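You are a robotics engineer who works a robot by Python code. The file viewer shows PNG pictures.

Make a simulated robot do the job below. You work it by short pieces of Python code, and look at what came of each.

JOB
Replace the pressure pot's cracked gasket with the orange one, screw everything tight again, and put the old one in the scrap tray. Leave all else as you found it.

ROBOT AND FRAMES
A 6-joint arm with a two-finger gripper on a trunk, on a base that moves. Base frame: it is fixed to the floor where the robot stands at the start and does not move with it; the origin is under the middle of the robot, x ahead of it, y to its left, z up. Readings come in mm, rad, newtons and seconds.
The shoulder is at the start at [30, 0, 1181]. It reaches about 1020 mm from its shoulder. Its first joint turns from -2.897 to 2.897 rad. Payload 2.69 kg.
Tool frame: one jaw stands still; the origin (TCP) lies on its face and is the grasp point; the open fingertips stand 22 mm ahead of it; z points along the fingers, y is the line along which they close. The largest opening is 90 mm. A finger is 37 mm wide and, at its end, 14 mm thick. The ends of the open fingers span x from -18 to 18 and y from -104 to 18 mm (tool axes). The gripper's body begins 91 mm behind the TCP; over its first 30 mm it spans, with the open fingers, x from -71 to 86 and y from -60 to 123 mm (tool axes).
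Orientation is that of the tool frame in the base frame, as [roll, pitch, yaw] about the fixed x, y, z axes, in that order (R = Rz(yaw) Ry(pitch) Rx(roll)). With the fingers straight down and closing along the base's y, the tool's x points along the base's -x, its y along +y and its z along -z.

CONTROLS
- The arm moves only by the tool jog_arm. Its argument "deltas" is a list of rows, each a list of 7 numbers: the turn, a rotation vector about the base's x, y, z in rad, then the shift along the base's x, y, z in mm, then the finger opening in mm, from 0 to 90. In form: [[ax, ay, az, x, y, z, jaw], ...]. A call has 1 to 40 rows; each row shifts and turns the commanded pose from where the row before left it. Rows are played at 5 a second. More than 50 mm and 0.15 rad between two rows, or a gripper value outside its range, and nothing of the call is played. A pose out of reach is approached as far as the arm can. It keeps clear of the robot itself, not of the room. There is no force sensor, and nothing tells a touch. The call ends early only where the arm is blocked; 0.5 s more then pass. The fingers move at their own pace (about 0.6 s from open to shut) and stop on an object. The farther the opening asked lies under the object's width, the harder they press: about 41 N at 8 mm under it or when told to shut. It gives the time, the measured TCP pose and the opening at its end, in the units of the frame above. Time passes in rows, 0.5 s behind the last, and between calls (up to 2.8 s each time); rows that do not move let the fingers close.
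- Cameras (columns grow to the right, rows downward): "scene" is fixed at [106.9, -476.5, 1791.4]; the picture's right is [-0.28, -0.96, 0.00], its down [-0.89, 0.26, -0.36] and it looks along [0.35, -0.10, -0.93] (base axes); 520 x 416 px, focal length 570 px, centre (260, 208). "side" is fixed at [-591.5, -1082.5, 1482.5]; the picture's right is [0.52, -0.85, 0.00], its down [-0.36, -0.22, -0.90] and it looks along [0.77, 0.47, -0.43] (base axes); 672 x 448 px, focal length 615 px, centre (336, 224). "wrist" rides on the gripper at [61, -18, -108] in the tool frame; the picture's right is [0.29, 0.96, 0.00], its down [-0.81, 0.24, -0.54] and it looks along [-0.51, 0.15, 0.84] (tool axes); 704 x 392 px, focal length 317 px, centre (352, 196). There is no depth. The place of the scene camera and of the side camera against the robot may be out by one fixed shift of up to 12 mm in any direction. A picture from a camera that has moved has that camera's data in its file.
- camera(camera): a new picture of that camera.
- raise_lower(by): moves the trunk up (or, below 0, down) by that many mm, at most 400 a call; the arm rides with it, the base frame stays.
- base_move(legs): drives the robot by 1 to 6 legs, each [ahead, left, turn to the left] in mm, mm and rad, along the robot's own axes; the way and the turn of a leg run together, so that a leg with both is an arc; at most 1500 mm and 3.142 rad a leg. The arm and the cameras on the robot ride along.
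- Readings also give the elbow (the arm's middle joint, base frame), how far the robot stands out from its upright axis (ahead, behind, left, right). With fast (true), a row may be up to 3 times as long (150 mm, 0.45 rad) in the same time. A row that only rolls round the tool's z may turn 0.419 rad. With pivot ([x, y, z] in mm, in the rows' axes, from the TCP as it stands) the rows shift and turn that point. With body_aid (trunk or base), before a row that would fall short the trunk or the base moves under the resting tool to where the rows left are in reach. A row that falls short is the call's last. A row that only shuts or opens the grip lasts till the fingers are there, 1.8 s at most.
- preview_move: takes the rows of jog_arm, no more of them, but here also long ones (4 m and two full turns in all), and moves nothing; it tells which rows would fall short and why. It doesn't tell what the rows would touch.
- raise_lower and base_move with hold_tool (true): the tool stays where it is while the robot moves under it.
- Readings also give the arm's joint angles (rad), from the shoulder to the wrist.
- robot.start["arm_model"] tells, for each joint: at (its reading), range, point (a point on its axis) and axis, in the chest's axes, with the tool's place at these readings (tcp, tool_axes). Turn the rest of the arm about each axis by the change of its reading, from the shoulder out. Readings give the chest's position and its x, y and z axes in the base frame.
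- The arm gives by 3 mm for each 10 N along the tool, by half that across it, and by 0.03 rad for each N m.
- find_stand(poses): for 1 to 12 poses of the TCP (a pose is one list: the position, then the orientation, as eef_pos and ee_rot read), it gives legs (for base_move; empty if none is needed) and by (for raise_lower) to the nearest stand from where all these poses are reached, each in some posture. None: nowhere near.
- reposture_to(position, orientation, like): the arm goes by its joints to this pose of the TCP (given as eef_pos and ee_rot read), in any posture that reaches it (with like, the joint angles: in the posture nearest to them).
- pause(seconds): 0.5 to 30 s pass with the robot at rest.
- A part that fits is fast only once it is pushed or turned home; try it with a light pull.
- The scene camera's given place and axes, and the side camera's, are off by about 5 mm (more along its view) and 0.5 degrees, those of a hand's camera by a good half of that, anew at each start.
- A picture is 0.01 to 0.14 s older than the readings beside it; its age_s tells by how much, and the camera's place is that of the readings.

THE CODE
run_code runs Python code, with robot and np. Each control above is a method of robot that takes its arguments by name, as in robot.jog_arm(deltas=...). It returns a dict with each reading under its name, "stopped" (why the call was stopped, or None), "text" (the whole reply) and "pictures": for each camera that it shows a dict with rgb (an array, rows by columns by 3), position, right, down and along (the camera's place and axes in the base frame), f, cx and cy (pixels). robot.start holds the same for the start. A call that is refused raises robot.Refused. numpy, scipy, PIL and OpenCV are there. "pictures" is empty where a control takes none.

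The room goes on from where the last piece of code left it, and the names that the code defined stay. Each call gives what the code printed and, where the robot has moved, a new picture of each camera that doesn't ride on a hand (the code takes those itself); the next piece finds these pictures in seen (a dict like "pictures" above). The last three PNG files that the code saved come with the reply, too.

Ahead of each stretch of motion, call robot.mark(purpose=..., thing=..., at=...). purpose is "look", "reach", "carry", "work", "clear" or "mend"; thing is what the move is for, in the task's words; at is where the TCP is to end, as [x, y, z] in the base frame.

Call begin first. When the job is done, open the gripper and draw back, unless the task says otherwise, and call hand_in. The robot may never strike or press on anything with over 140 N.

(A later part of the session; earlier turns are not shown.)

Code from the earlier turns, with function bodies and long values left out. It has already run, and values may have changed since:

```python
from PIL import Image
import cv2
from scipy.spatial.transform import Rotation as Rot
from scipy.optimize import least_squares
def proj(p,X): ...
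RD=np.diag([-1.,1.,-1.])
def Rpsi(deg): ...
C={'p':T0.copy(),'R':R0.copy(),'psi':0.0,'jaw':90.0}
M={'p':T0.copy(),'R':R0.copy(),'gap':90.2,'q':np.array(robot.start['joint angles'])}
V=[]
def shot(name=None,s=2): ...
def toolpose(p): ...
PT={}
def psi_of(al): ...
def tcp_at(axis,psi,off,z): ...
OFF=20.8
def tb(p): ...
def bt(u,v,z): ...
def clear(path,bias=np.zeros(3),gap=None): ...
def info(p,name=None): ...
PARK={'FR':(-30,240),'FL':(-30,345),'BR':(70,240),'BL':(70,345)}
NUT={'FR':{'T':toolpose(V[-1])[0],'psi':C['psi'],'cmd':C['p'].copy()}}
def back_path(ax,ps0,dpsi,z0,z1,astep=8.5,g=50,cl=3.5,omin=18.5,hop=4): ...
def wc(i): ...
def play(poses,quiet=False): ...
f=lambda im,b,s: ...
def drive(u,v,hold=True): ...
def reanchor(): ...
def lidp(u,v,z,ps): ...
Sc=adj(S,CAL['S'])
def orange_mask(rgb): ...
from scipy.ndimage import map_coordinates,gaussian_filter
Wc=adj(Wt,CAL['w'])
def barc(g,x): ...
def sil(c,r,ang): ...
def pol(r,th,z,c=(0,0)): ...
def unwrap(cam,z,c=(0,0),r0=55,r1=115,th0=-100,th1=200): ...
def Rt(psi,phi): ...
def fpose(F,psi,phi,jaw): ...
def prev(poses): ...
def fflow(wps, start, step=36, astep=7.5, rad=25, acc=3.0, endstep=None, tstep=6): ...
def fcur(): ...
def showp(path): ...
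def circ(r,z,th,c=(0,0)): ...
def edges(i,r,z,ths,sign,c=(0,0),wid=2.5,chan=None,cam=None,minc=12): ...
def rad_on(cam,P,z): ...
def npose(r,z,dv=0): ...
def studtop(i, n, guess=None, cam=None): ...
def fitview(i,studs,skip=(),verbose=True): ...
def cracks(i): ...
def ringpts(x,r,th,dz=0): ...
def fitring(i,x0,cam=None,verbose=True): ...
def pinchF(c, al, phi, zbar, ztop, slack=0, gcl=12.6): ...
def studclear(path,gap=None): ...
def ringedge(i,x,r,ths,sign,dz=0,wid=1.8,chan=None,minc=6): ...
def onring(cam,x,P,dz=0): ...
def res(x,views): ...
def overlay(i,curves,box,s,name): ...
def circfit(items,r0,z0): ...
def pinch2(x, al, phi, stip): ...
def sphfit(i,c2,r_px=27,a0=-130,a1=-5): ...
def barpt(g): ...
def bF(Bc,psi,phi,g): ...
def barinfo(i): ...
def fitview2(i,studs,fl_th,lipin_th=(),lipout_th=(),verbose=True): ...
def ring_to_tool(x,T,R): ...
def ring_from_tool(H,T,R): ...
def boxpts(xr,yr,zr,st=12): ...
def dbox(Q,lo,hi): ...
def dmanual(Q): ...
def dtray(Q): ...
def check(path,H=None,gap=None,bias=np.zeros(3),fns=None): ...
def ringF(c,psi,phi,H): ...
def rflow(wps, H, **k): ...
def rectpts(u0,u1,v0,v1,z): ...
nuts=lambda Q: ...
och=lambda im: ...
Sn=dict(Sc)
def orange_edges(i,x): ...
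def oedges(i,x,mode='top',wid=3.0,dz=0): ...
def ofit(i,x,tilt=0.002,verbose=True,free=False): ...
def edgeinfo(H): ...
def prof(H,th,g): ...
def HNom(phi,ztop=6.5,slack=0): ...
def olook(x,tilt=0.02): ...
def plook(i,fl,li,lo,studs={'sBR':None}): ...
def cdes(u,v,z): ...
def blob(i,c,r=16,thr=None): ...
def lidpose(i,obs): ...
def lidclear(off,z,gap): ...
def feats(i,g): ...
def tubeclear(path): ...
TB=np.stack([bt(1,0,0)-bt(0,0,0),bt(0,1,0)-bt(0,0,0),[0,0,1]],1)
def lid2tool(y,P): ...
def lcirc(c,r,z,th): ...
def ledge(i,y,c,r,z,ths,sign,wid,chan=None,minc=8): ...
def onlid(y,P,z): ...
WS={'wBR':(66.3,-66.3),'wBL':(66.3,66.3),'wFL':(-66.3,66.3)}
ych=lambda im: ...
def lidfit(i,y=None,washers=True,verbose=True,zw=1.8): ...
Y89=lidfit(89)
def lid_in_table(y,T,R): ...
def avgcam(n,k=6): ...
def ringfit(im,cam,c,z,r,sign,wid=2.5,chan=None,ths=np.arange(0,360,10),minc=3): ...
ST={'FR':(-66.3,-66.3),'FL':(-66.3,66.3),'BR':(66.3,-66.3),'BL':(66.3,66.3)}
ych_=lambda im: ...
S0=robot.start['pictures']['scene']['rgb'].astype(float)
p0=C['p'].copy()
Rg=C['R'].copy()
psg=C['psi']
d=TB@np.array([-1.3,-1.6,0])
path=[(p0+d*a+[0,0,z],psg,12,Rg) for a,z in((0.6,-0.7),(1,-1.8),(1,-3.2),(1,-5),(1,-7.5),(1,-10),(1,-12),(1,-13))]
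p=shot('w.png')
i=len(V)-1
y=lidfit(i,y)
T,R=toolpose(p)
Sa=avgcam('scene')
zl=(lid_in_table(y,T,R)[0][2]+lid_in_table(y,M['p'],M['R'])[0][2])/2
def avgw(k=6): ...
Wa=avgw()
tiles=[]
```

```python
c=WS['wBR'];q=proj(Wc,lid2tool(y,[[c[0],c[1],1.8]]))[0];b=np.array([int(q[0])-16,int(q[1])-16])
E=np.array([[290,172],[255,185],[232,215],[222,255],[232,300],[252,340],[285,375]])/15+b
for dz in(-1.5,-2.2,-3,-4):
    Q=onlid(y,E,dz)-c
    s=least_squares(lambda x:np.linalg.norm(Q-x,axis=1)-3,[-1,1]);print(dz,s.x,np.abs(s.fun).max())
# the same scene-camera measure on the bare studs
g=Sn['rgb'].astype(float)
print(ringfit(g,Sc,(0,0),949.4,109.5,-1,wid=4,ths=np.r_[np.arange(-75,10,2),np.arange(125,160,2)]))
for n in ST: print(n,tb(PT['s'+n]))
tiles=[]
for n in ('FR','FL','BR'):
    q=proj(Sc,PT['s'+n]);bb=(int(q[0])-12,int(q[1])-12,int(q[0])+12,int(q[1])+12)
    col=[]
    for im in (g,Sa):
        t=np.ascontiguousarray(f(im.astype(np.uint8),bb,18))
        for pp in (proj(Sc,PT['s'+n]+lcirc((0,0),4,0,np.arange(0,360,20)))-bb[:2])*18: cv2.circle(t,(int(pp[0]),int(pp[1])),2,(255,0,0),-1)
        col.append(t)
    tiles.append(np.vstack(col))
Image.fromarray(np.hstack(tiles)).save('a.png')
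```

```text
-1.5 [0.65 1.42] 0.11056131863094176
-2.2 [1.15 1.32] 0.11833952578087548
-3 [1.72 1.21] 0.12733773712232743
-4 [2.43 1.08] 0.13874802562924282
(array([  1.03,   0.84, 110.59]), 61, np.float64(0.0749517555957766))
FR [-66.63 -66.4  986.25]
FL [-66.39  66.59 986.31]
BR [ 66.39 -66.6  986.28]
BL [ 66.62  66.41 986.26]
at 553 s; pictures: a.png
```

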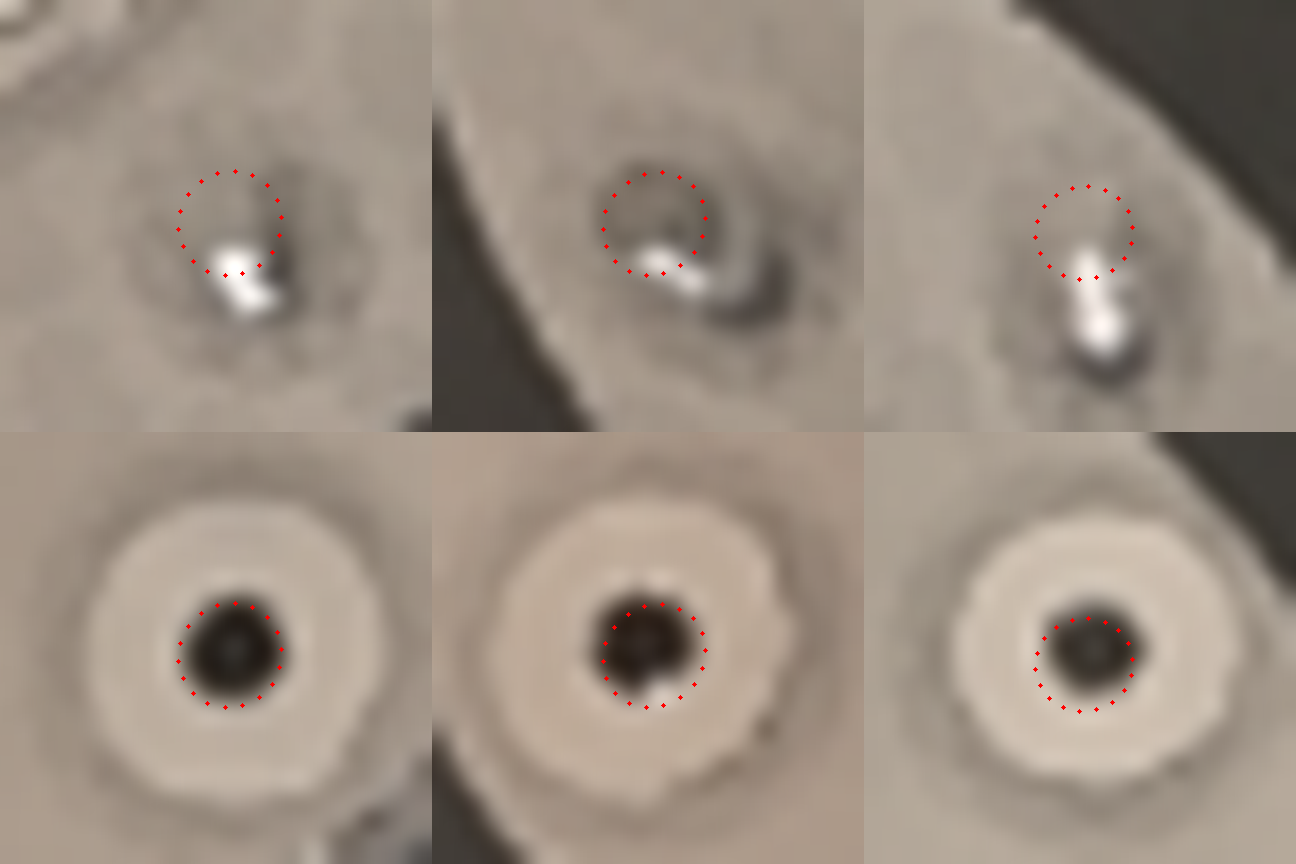

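```python
p0=C['p'].copy();Rg=C['R'].copy();psg=C['psi']
d=TB@np.array([0.8,1.0,0])
path=[(p0+d*a+[0,0,z],psg,12,Rg) for a,z in((0.8,-0.2),(1,-0.6),(1,-1.5),(1,-2.7),(1,-4.2),(1,-5.7),(1,-7))]
r=play(path)
p=shot('w.png');i=len(V)-1;y=lidfit(i,y);T,R=toolpose(p);print(T,T-C['p'],lid_in_table(y,T,R),lid_in_table(y,M['p'],M['R']))
Sa=avgcam('scene')
zl=(lid_in_table(y,T,R)[0][2]+lid_in_table(y,M['p'],M['R'])[0][2])/2
print(zl,'rim',ringfit(Sa,Sc,(0,0),zl,109.5,-1,wid=4,ths=np.r_[np.arange(-75,10,2),np.arange(125,160,2)])[0]-[0.88,0.68,0],'pin',ringfit(Sa,Sc,(-97,0),zl,9.3,-1,chan=ych_)[0]-[-97.35,1.12,0])
Image.fromarray(f(Sa.astype(np.uint8),(80,195,260,375),6)).save('b.png')
```

```text
t554.6 pos [ 329.6 -382.  1016.2] psi 29.4 err [0.79 3.44 0.23] rot err(deg) [ 0.11 -0.13 -0.11] gap 24.8 q1 0.28 q7 -0.78 
133 lid in tool [ -1.2  -13.67  31.71] rot [ 0.55 -0.08 -1.3 ] radii [  4.26   9.26 108.64] {'wBR': 27, 'wBL': 30, 'wFL': 30, 'pin': 30, 'rim': 46} med 0.43
    wBR [ 0.41 -0.04  4.36]    wBL [ 0.19 -0.07  4.28]    wFL [ 0.34 -0.54  4.19]    pin [-0.06  0.02  9.26]
[ 329.08 -382.18 1016.42] [0.27 3.26 0.45] (array([  0.5 ,   0.97, 984.64]), array([ 0.47,  0.31, -0.14])) (array([  0.89,   1.27, 984.43]), array([ 0.41,  0.3 , -0.32]))
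984.5398794031198 rim [ -0.94   0.68 110.35] pin [-0.55  0.98  9.34]
at 555 s; pictures: scene, side, w.png, b.png
```

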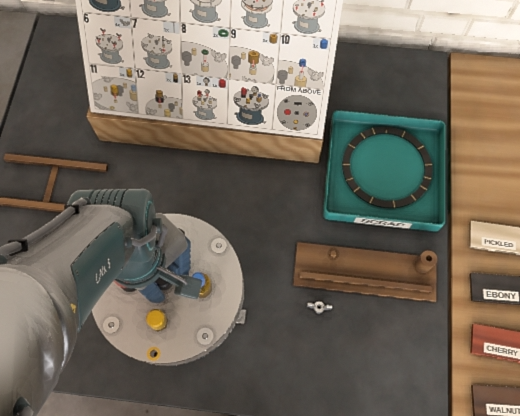

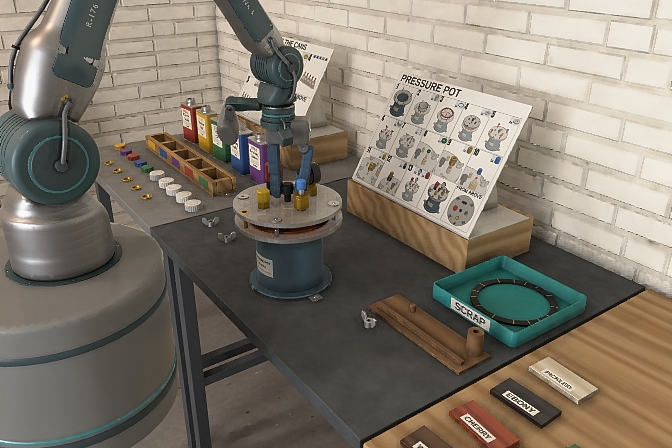

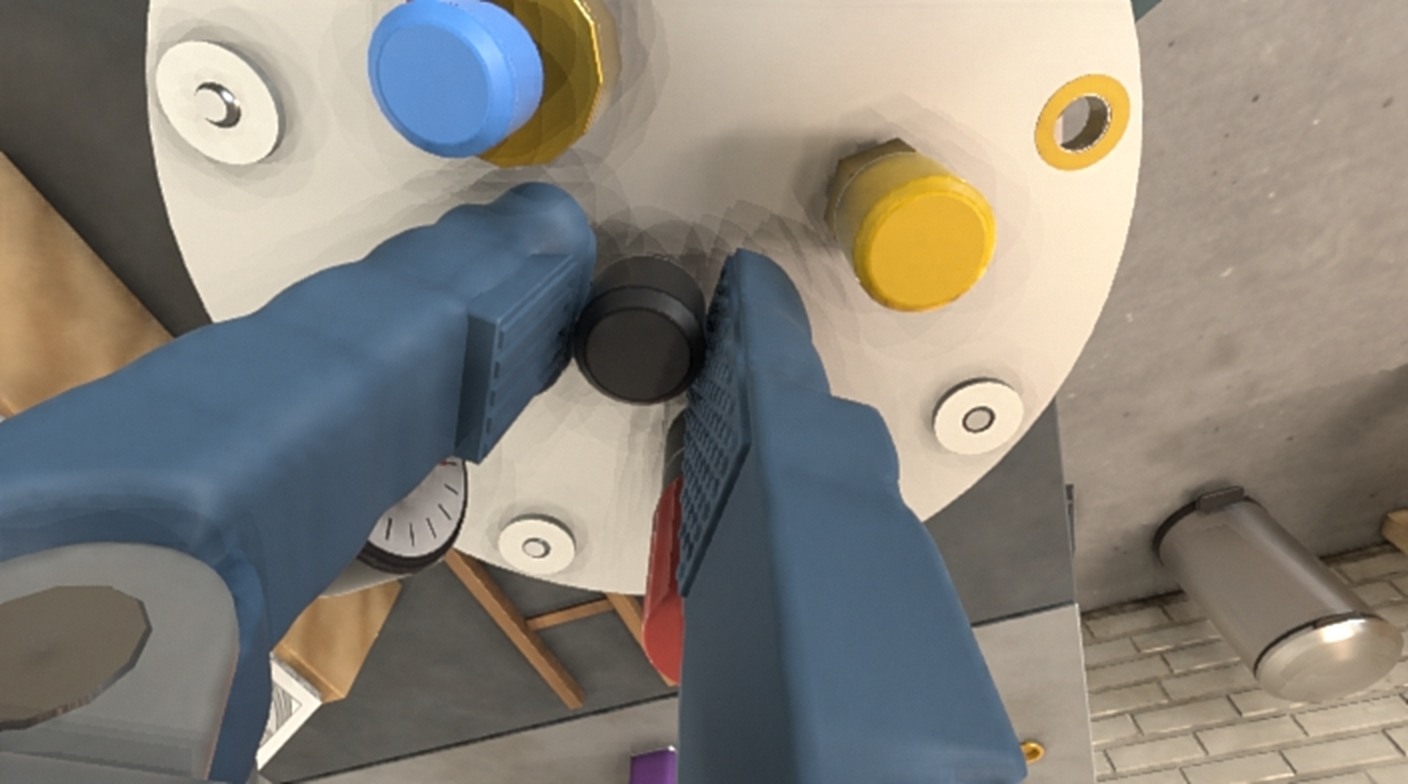

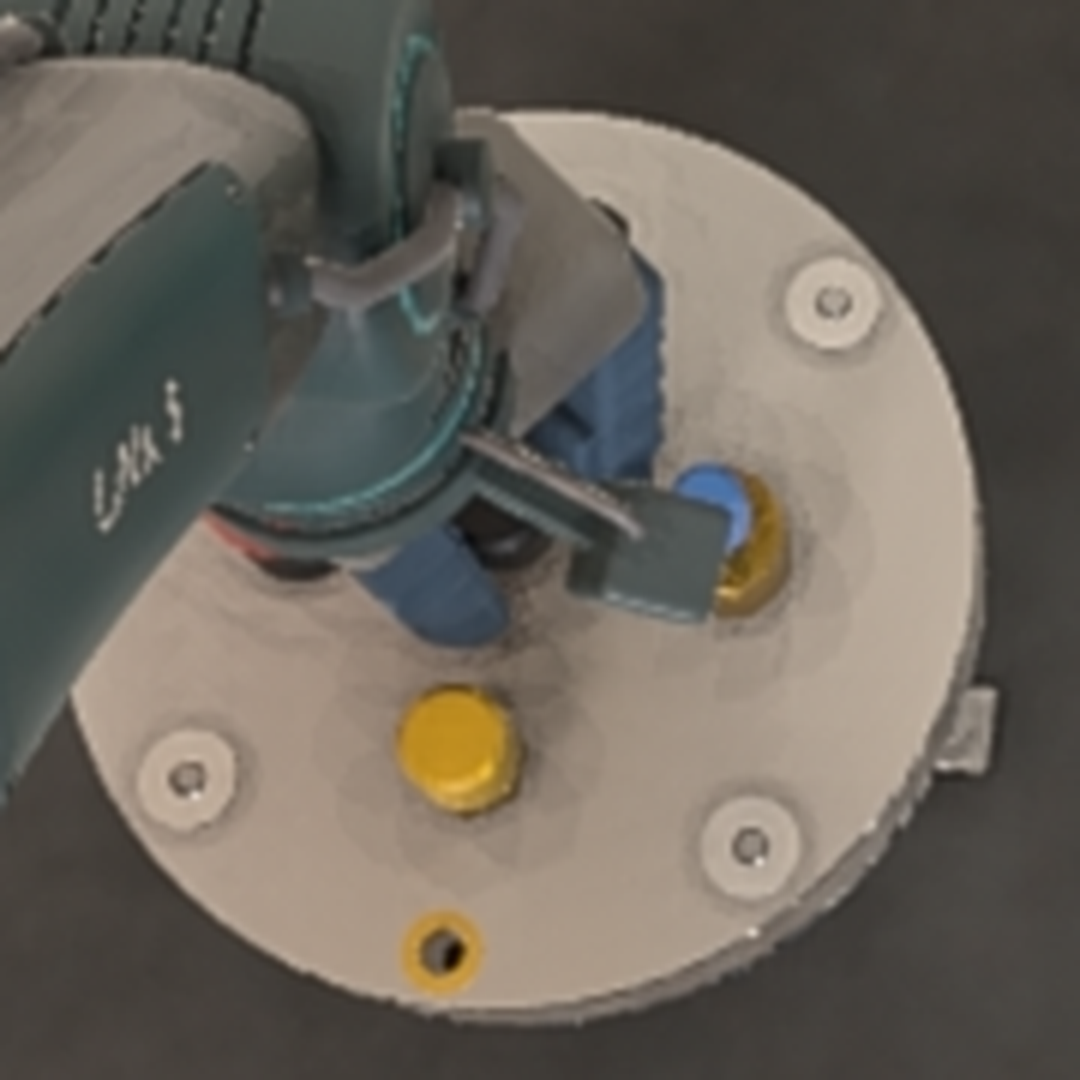

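```python
p0=C['p'].copy();Rg=C['R'].copy();psg=C['psi']
d=TB@np.array([0.1,-0.3,0])
path=[(p0+d+[0,0,-z],psg,12,Rg) for z in(1.2,3,5.5,8.5,11.5,14.5,17,19,20.5,21.5)]
r=play(path)
p=shot('w.png');i=len(V)-1;y=lidfit(i,y);T,R=toolpose(p);print(T,T-C['p'],lid_in_table(y,T,R),lid_in_table(y,M['p'],M['R']))
Sa=avgcam('scene');Da=avgcam('side')
zl=963.4
print(zl,'rim',ringfit(Sa,Sc,(0,0),zl,109.5,-1,wid=4,ths=np.r_[np.arange(-75,10,2),np.arange(125,160,2)])[0]-[0.88,0.68,0],'pin',ringfit(Sa,Sc,(-97,0),zl,9.3,-1,chan=ych_)[0]-[-97.35,1.12,0])
D0=robot.start['pictures']['side']['rgb']
Image.fromarray(np.vstack([f(D0,(222,180,352,255),9),f(Da.astype(np.uint8),(222,180,352,255),9)])).save('b.png')
```

```text
t556.8 pos [ 330.1 -383.2  997.5] psi 29.4 err [1.29 2.54 3.03] rot err(deg) [-0.38 -0.33 -0.05] gap 24.8 q1 0.28 q7 -0.77 
134 lid in tool [ -1.16 -13.19  31.87] rot [ 0.3  -0.23 -1.34] radii [  4.35   9.3  108.73] {'wBR': 22, 'wBL': 26, 'wFL': 24, 'pin': 30, 'rim': 43} med 0.33
    wBR [ 0.09 -0.01  4.4 ]    wBL [0.05 0.01 4.24]    wFL [ 0.06 -0.    4.4 ]    pin [-0.04 -0.01  9.3 ]
[ 329.56 -383.26  995.71] [0.75 2.48 1.24] (array([  1.08,   0.38, 963.83]), array([ 0.13, -0.06, -0.13])) (array([  1.63,   0.42, 965.69]), array([-0.21, -0.23, -0.3 ]))
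963.4 rim [  0.14   0.33 110.53] pin [0.24 0.64 9.28]
at 557 s; pictures: scene, side, w.png, b.png
```

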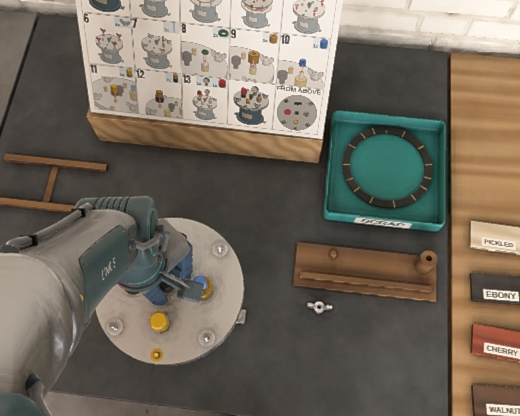

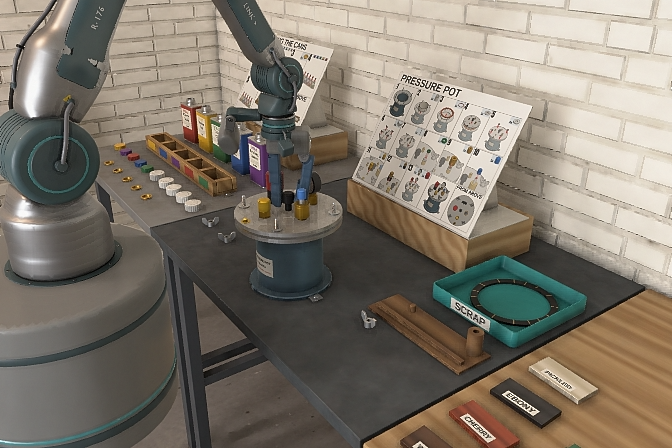

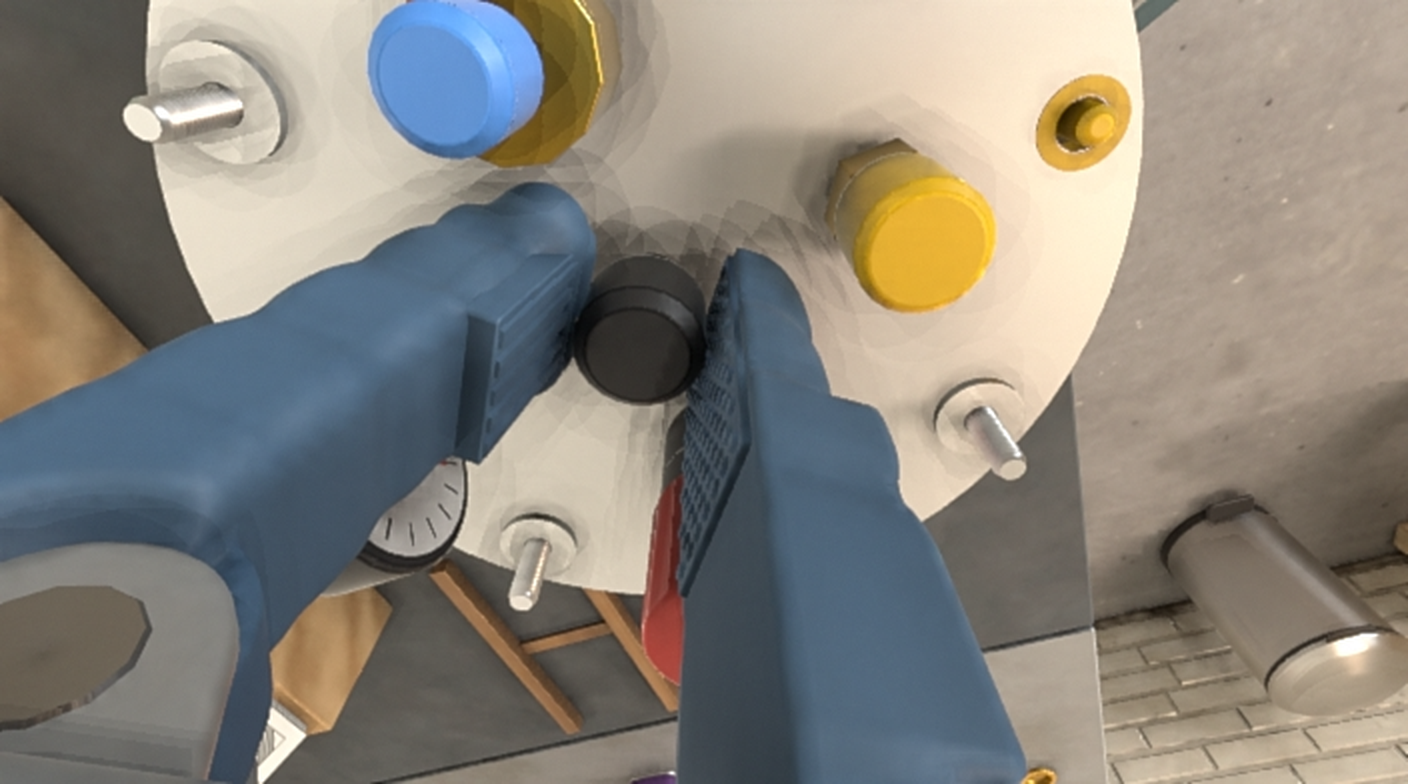

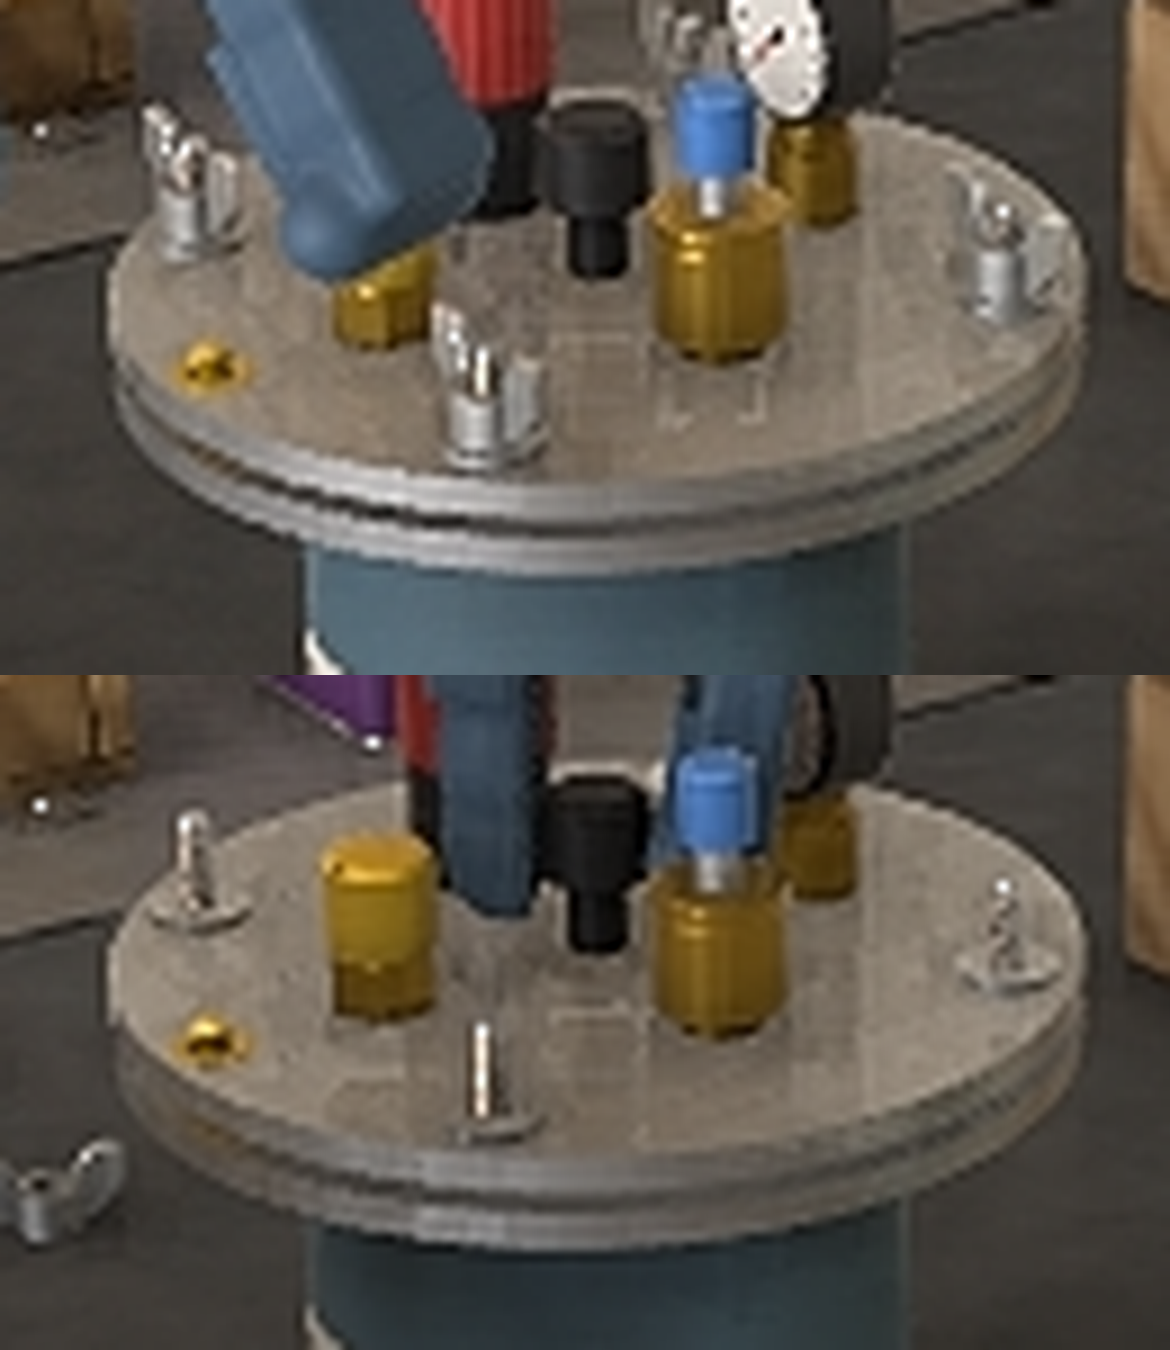

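```python
def tipfit(i,guess,yy,c):
    g=gaussian_filter(V[i]['rgb'].astype(float).mean(2),0.5);a=np.arange(0,360,9);best=None
    c0=proj(Wc,lid2tool(yy,[[c[0],c[1],22.8]]))[0]
    Pi,Po=[proj(Wc,lid2tool(yy,lcirc(c,r,22.8,a))) for r in(2.65,3.35)]
    for du in np.arange(-3,3,0.1):
        for dv in np.arange(-3,3,0.1):
            d=np.array(guess)-c0+[du,dv]
            sc=np.sqrt(np.abs(map_coordinates(g,(Pi+d-.5)[:,::-1].T,order=1)-map_coordinates(g,(Po+d-.5)[:,::-1].T,order=1))).mean()
            if best is None or sc>best[0]: best=(sc,c0+d)
    return best[1]
for i,G in((87,{'wBR':(70,62),'wBL':(265,297),'wFL':(508,228)}),(134,{'wBR':(71.5,60.5),'wBL':(261,300),'wFL':(506,234)})):
    yy=lidfit(i,y if i==134 else Y89,verbose=False)
    tp={n:tipfit(i,G[n],yy,WS[n]) for n in G}
    def rs(x):
        Rz_=Rot.from_rotvec([0,0,x[3]]).as_matrix()
        return np.concatenate([proj(Wc,lid2tool(yy,[Rz_@np.array([*WS[n],0])*1.003+x[:3]]))[0]-tp[n] for n in G])
    s=least_squares(rs,[0,0,23,0]);print(i,tp,s.x[:3],np.degrees(s.x[3]),s.fun)
```

```text
87 {'wBR': array([69.9, 63.7]), 'wBL': array([263.9, 299.6]), 'wFL': array([508.7, 229.1])} [ 0.62  0.08 22.2 ] -0.04507244329629302 [-0.01 -0.03  0.07  0.06 -0.05 -0.01]
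134 {'wBR': array([71.1, 61.5]), 'wBL': array([260.5, 301.6]), 'wFL': array([506.5, 235.1])} [ 0.21  0.15 22.39] 0.022390050396594228 [-0.02 -0.04  0.12  0.06 -0.08  0.01]
at 557 s; pictures: none, as the robot has not moved
```

```python
# score stored wrist views by how much of the manual they show
cs=np.array([bt(330,-200,900),bt(330,210,900),bt(465,210,1140),bt(465,-200,1140)])
out=[]
for i in range(len(V)):
    try:
        cam=wc(i);d=(cs-cam['position'])@cam['along']
        if (d>50).all():
            P=proj(cam,cs);ins=((P[:,0]>0)&(P[:,0]<704)&(P[:,1]>0)&(P[:,1]<392)).sum()
            if ins>=2: out.append((i,ins,round(d.mean())))
    except Exception as e: pass
print(out)
Image.fromarray(f(Sa.astype(np.uint8),(70,0,350,150),5)).save('a.png')
Image.fromarray(f(Da.astype(np.uint8),(350,65,540,245),7)).save('b.png')
print(NUT);print(PARK)
```

```text
[(1, np.int64(2), 484), (43, np.int64(2), 309), (44, np.int64(2), 294), (45, np.int64(2), 276), (119, np.int64(2), 346), (120, np.int64(2), 313)]
{'FR': {'T': array([ 386.71, -146.29,  822.57]), 'psi': np.float64(42.03604423326459), 'cmd': array([ 387.18, -147.93,  820.  ]), 'view': 28}, 'FL': {'T': array([429.12, -50.03, 820.84]), 'psi': np.float64(42.0), 'cmd': array([430.31, -47.42, 818.46]), 'view': 42}, 'BR': {'T': array([ 475.16, -184.97,  823.77]), 'psi': np.float64(42.0), 'cmd': array([ 478.41, -184.22,  822.96]), 'view': 58}, 'BL': {'T': array([ 265.48, -641.36,  824.5 ]), 'psi': np.float64(157.27015541513356), 'cmd': array([ 265.07, -638.76,  822.83]), 'view': 83}}
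{'FR': (-30, 240), 'FL': (-30, 345), 'BR': (70, 240), 'BL': (30, -232)}
at 557 s; pictures: a.png, b.png
```

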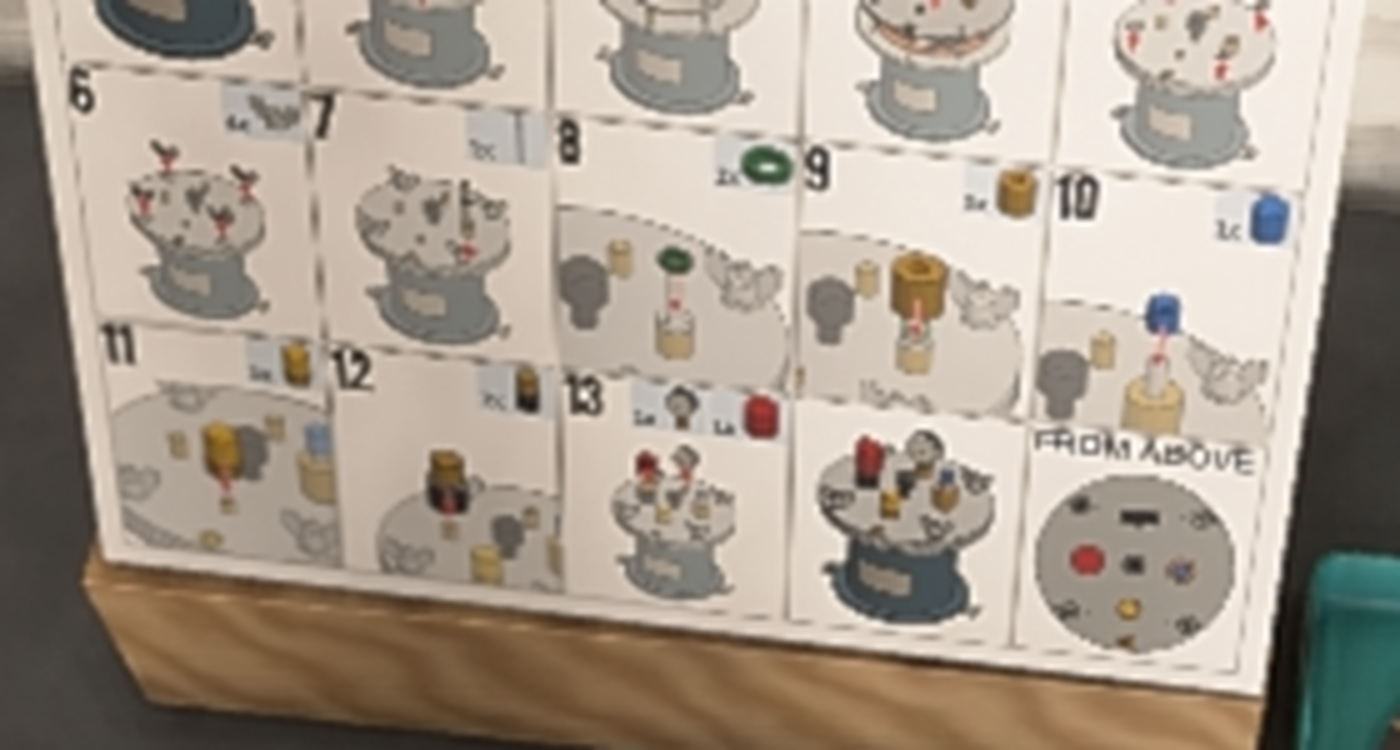

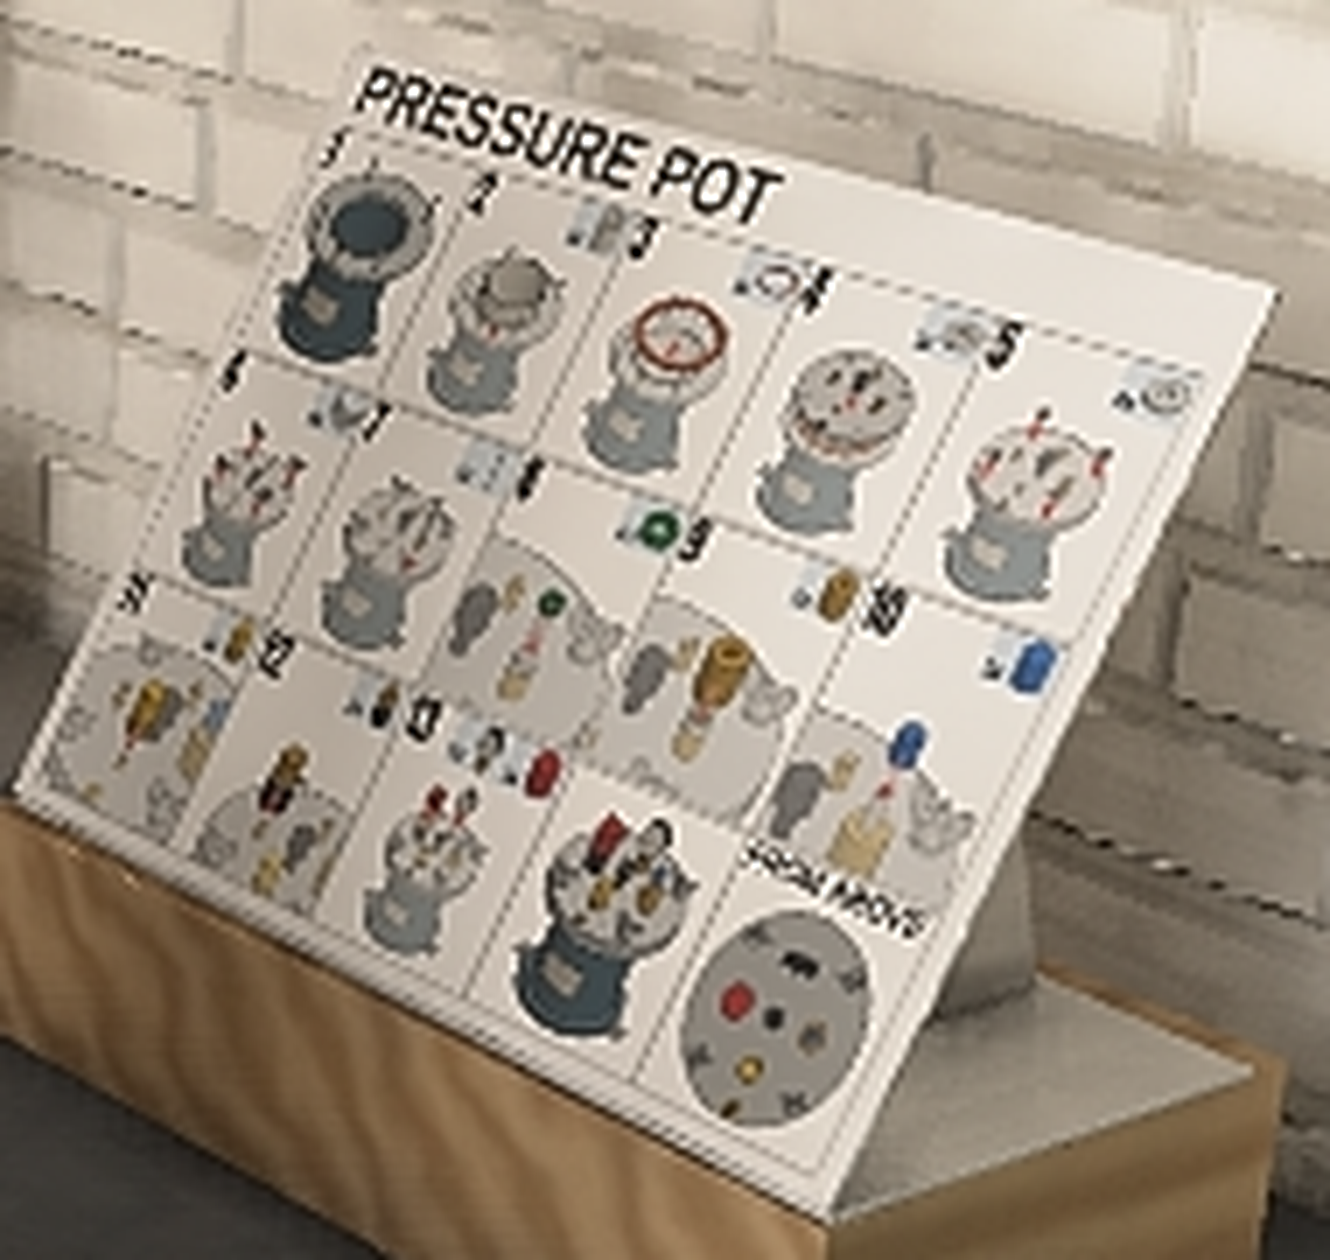

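```python
def sweep(n,a0,a1,z,off=OFF,gap=40.4):
    return [(tcp_at(PT['s'+n],psi_of(a),off,z),psi_of(a),gap) for a in np.arange(a0,a1+0.1,5)]
for n,a0,a1 in(('FL',78,258),('FL',120,300),('FR',155,335),('BR',-155,25),('BL',-60,120)):
    print(n,a0,a1,'closed',clear(sweep(n,a0,a1,991.3)))
    ps=psi_of(a0);print('      open',clear(back_path(PT['s'+n],ps,180,991.3,991.3)))
for a in range(250,305,5): print(a,clear(sweep('FL',a,a,991.3))['yel'],clear(sweep('FL',a,a,991.3,off=OFF+3.5,gap=49))['yel'],clear(sweep('FL',a,a,991.3,off=OFF+2.5,gap=46))['yel'])
```

```text
FL 78 258 closed {'gland': 78.6, 'blue': 82.1, 'red': 6.7, 'yel': 8.5, 'gauge': 78.0, 'knob': 41.1}
      open {'gland': 75.3, 'blue': 79.3, 'red': 8.8, 'yel': 4.1, 'gauge': 80.6, 'knob': 40.6}
FL 120 300 closed {'gland': 73.1, 'blue': 80.1, 'red': 6.6, 'yel': 8.1, 'gauge': 78.0, 'knob': 34.7}
      open {'gland': 67.5, 'blue': 74.5, 'red': 4.6, 'yel': 0.4, 'gauge': 75.3, 'knob': 29.5}
FR 155 335 closed {'gland': 11.5, 'blue': 14.4, 'red': 74.6, 'yel': 14.5, 'gauge': 78.1, 'knob': 41.2}
      open {'gland': 9.1, 'blue': 11.6, 'red': 76.7, 'yel': 16.7, 'gauge': 76.1, 'knob': 42.5}
BR -155 25 closed {'gland': 11.5, 'blue': 14.2, 'red': 74.1, 'yel': 85.2, 'gauge': 4.2, 'knob': 41.2}
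      open {'gland': 8.9, 'blue': 11.4, 'red': 76.3, 'yel': 84.2, 'gauge': 5.3, 'knob': 42.5}
BL -60 120 closed {'gland': 78.9, 'blue': 82.1, 'red': 5.8, 'yel': 85.3, 'gauge': 4.1, 'knob': 41.2}
      open {'gland': 78.9, 'blue': 81.4, 'red': 7.3, 'yel': 88.4, 'gauge': 1.0, 'knob': 43.4}
250 11.0 8.1 9.2
255 9.3 6.1 7.3
260 8.2 4.2 5.8
265 8.3 3.9 5.6
270 9.4 4.9 6.7
275 10.0 5.6 7.3
280 10.2 5.8 7.5
285 9.9 5.5 7.3
290 9.1 4.6 6.4
295 8.1 3.8 5.5
300 8.4 4.6 6.1
at 557 s; pictures: none, as the robot has not moved
```

```python
p0=C['p'].copy();Rg=C['R'].copy();psg=C['psi'];ey=Rpsi(psg)[:,1]
a=p0+ey*2.4+[0,0,1.5]
robot.mark(purpose='clear',thing='lid',at=[float(a[0]),float(a[1]),1090.0])
path=[(p0+[0,0,1.0],psg,27,Rg),(p0+ey*1.2+[0,0,1.5],psg,30,Rg),(a,psg,33,Rg),(a+[0,0,4],psg,33,Rg)]
path+=[(a+[0,0,z],psg,33) for z in(14,29,47,64)]+[(a+[0,0,z],psg+dp,j) for z,dp,j in((78,4,40),(88,9,46),(94,42-psg,50))]
print(clear(path[2:],bias=np.array([0.8,2.4,0]),gap=34))
r=play(path);p=shot('w.png');info(p)
Sa=avgcam('scene');print('rim',ringfit(Sa,Sc,(0,0),963.4,109.5,-1,wid=4,ths=np.r_[np.arange(-75,10,2),np.arange(125,160,2)])[0]-[0.88,0.68,0])
robot.mark(purpose='reach',thing='front-left wing nut',at=[429.0,-50.0,824.0])
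drive(-464,232,hold=False);p=shot('w2.png');reanchor();print(C,M['q'])
```

```text
{'gland': 3.5, 'blue': 10.5, 'red': 8.3, 'yel': 10.6, 'gauge': 1.7, 'knob': 2.9}
t559.3 pos [ 328.8 -381.7 1090.5] psi 42.0 err [1.19 1.94 0.53] rot err(deg) [-0.29 -0.27 -0.4 ] gap 50.1 q1 0.28 q7 -1.00 
   settled [ 328.17 -382.97 1088.89] err [ 0.56  0.68 -1.08] yaw err -0.40 
rim [ -0.11   0.3  110.53]
[115.64215538668708, 261.62071717993405, 0.0]
t561.4 pos [ 443.4 -113.  1090.3] psi 42.0 err [115.79 270.64   0.33] rot err(deg) [-0.22 -0.35 -0.28] gap 50.1 q1 0.28 q7 -0.99 
clock: 561.4
eef_pos: [443.4, -113.0, 1090.3]
ee_rot: [-3.135, 0.002, -2.413]
finger_gap: 50.1
joint angles: [0.281, 0.241, 0.0, 2.112, -0.003, 0.78, -0.995]
elbow: [156.8, -29.4, 1564.2]
trunk travel left (down, up): [-250.0, 290.0]
robot x, y, heading: [-3.3, 1.1, 0.013]
stands out: [503.0, 270.0, 270.0, 270.0]
chest position: [-4.1, 2.5, 1180.0]
chest axes: [[0.9999, 0.0137, -0.002], [-0.0137, 0.9999, 0.0011], [0.002, -0.0011, 1.0]]
[-465.48  233.54    0.  ]
{'p': array([ 442.92, -112.93, 1089.53]), 'R': array([[-0.74, -0.67,  0.  ],
       [-0.67,  0.74,  0.  ],
       [ 0.  ,  0.  , -1.  ]]), 'psi': np.float64(41.913875582618374), 'jaw': 50} [ 0.28  0.24  0.    2.11 -0.    0.78 -0.99]
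at 561 s; pictures: scene, side, w.png, w2.png
```

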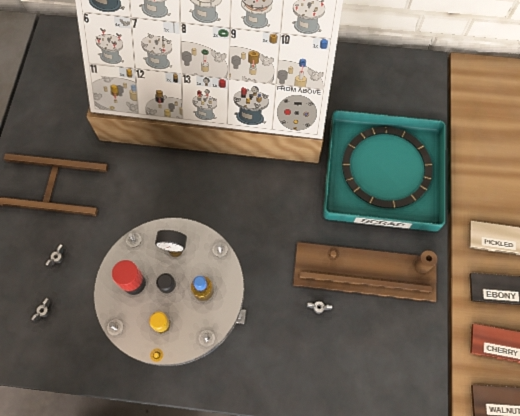

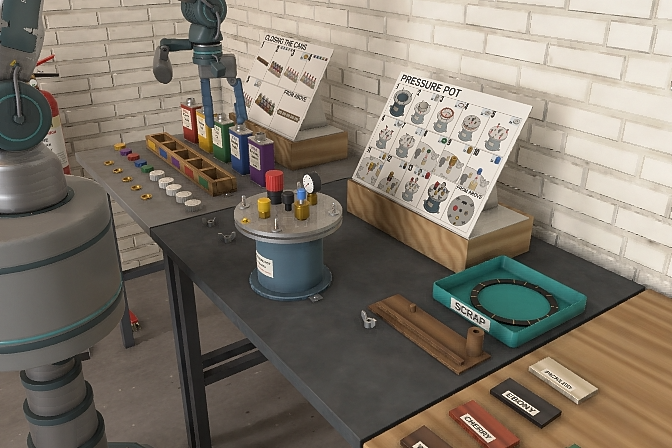

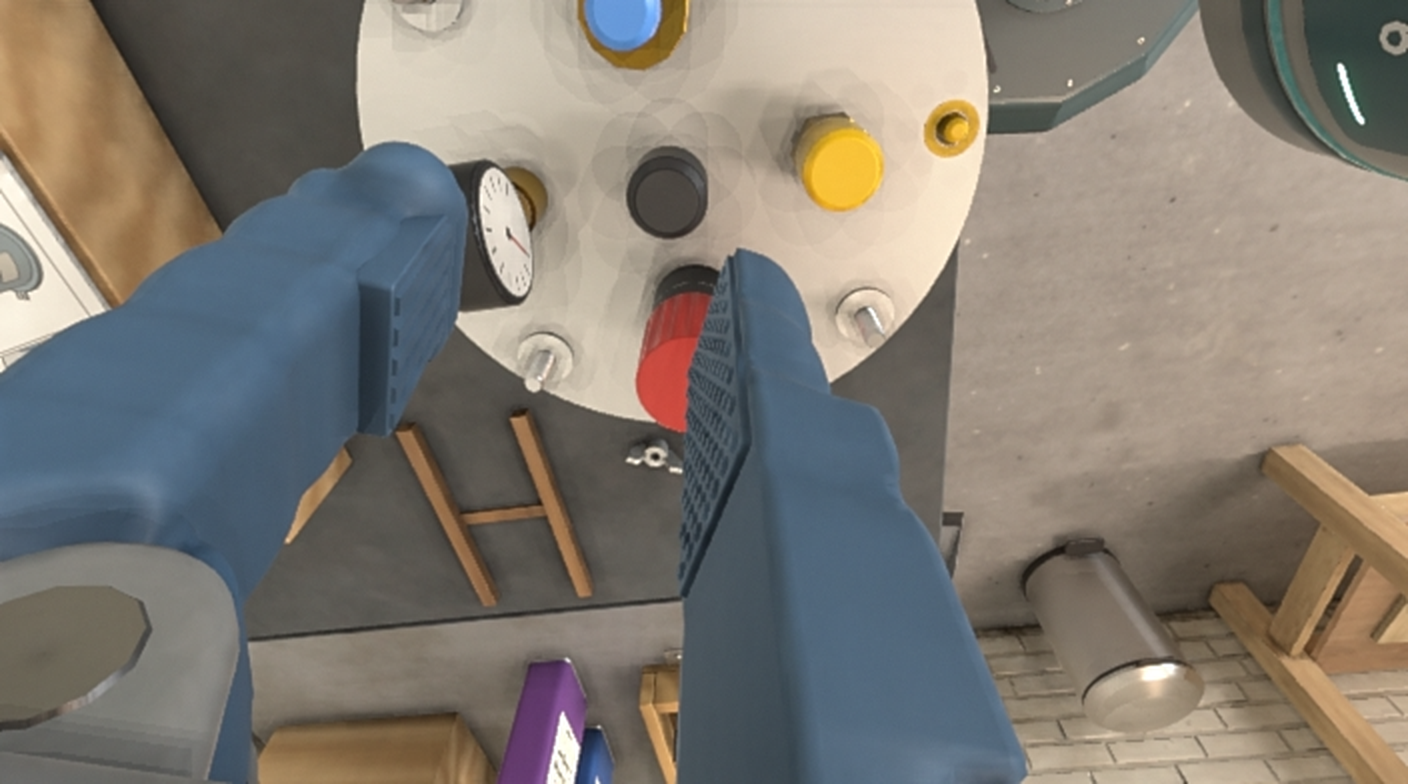

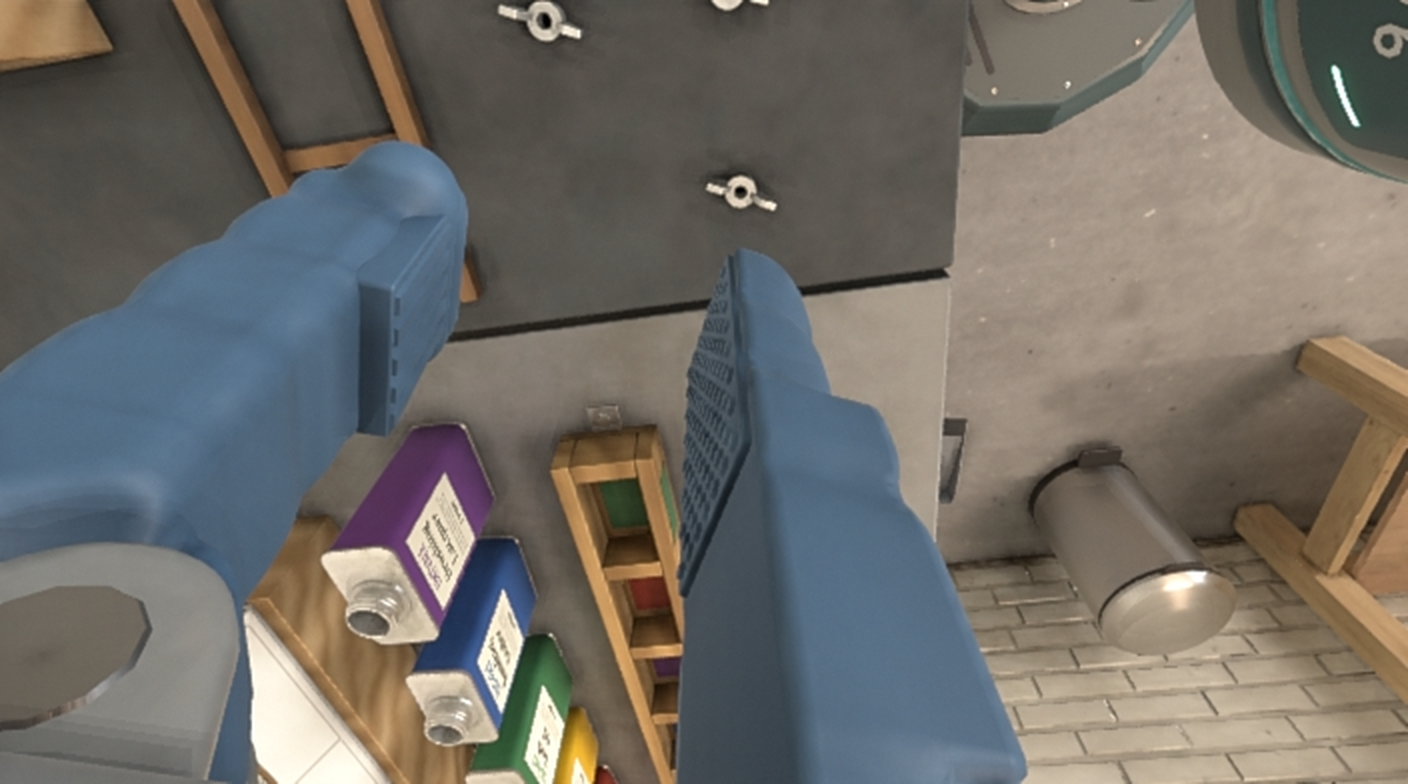

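```python
for i in range(20,86):
    T,R=toolpose(V[i]);print(i,tb(T).round(1),'psi %.1f'%np.degrees(Rot.from_matrix(R@RD.T).as_rotvec()[2]),V[i]['gap'],end=' | ')
    if i%2: print()
ids=[26,27,28,40,41,42,56,57,58,81,82,83]
t=[]
for i in ids:
    im=np.ascontiguousarray(f(V[i]['rgb'],(235,105,385,205),3));cv2.putText(im,str(i),(5,25),0,0.8,(255,255,0),2);t.append(im)
Image.fromarray(np.vstack([np.hstack(t[k:k+3]) for k in range(0,12,3)])).save('a.png')
Image.fromarray(f(V[-1]['rgb'],(340,75,400,120),16)).save('b.png')
```

```text
20 [-46.8 -75.2 995. ] psi -137.8 40.2 | 21 [-86.  -57.3 995.8] psi 42.6 40.2 | 
22 [-89.9 -57.6 994.6] psi 42.3 50.5 | 23 [-86.9 -57.8 994.3] psi 42.2 40.3 | 
24 [-85.9 -59.4 997.1] psi 42.2 40.3 | 25 [ -85.9  -58.5 1029.3] psi 42.1 40.3 | 
26 [-51.6 248.6 829.8] psi 42.0 40.3 | 27 [-48.8 248.3 822.6] psi 42.0 40.3 | 
28 [-51.8 250.3 850.9] psi 42.0 50.4 | 29 [ -65.3   42.1 1025.7] psi 157.5 50.4 | 
30 [-65.2  45.3 989.5] psi 157.6 40.5 | 31 [-61.6  87.9 990.9] psi -34.4 40.5 | 
32 [-62.9  86.9 989.5] psi -34.4 40.5 | 33 [-62.3  88.1 988.8] psi -34.1 40.5 | 
34 [-62.5  88.3 986.1] psi -34.2 39.1 | 35 [-63.6  86.7 992.5] psi -34.7 40.5 | 
36 [-61.6  87.6 991.8] psi -34.7 40.5 | 37 [-61.8  88.  992. ] psi -34.6 40.5 | 
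38 [-78.1  83.1 996.7] psi 10.1 39.1 | 39 [-47.6 356.2 823.9] psi 42.1 39.1 | 
40 [-46.9 353.5 820.8] psi 42.1 39.1 | 41 [-48.5 354.7 855.3] psi 42.1 50.4 | 
42 [-48.5 354.7 855.3] psi 42.1 50.4 | 43 [  64.5  -41.4 1029.3] psi -22.6 50.4 | 
44 [  65.7  -44.8 1010.6] psi -22.5 48.2 | 45 [ 66.  -47.3 991. ] psi -22.6 40.5 | 
46 [ 47.8 -74.4 991.1] psi 92.5 40.5 | 47 [ 47.  -74.6 991.1] psi 92.5 40.5 | 
48 [ 48.3 -75.  992.2] psi 92.8 40.5 | 49 [ 48.3 -75.  992.2] psi 92.8 40.5 | 
50 [ 47.9 -76.7 993.7] psi 92.5 40.5 | 51 [ 47.1 -76.  994.8] psi 92.8 40.5 | 
52 [ 47.3 -76.4 994.4] psi 92.5 40.5 | 53 [ 47.7 -76.6 993. ] psi 92.9 40.5 | 
54 [ 49.5 -78.1 995.9] psi 92.5 40.5 | 55 [ 50.  -53.1 999.7] psi 24.5 40.5 | 
56 [ 49.  247.3 831.4] psi 42.0 40.5 | 57 [ 47.7 246.8 823.8] psi 42.0 40.5 | 
58 [ 45.9 249.8 855.1] psi 42.0 49.4 | 59 [  55.7   68.8 1090.3] psi 110.1 48.2 | 
60 [  44.4   78.2 1088.6] psi 110.8 48.2 | 61 [  67.2   42.8 1052.5] psi 157.2 48.2 | 
62 [  68.2   42.8 1013. ] psi 157.4 48.2 | 63 [ 66.6  46.  989.7] psi 157.4 40.5 | 
64 [ 77.3  48.8 991. ] psi -172.5 40.5 | 65 [ 55.7  82.7 991.2] psi 7.3 40.5 | 
66 [ 79.6  49.3 992.7] psi -173.1 40.5 | 67 [ 55.8  82.8 991.1] psi 7.2 40.5 | 
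68 [ 79.2  48.7 991.8] psi -172.9 40.5 | 69 [ 55.7  84.1 992.6] psi 7.4 40.5 | 
70 [ 78.5  47.8 993.4] psi -173.0 40.5 | 71 [ 55.4  83.6 991.4] psi 7.4 40.5 | 
72 [ 77.8  48.2 992.7] psi -172.7 40.5 | 73 [ 56.1  82.7 992.9] psi 7.5 40.5 | 
74 [ 79.1  47.8 993.6] psi -172.5 40.5 | 75 [ 55.5  84.6 995.7] psi 7.4 40.5 | 
76 [ 79.9  48.3 995.2] psi -172.7 40.5 | 77 [ 56.5  83.8 994.4] psi 7.2 40.5 | 
78 [ 80.   49.6 994.3] psi -172.8 40.5 | 79 [ 55.   83.4 995. ] psi 7.5 40.5 | 
80 [ 77.8  48.3 999.5] psi -172.6 40.5 | 81 [  30.7 -256.3  832.1] psi 157.3 40.5 | 
82 [  30.7 -255.2  824.5] psi 157.3 40.5 | 83 [  32.1 -255.7  853.8] psi 157.2 50.5 | 
84 [ -12.2    4.5 1089.5] psi 28.3 34.0 | 85 [ -13.    11.6 1029.7] psi 28.3 34.0 |
at 561 s; pictures: a.png, b.png
```

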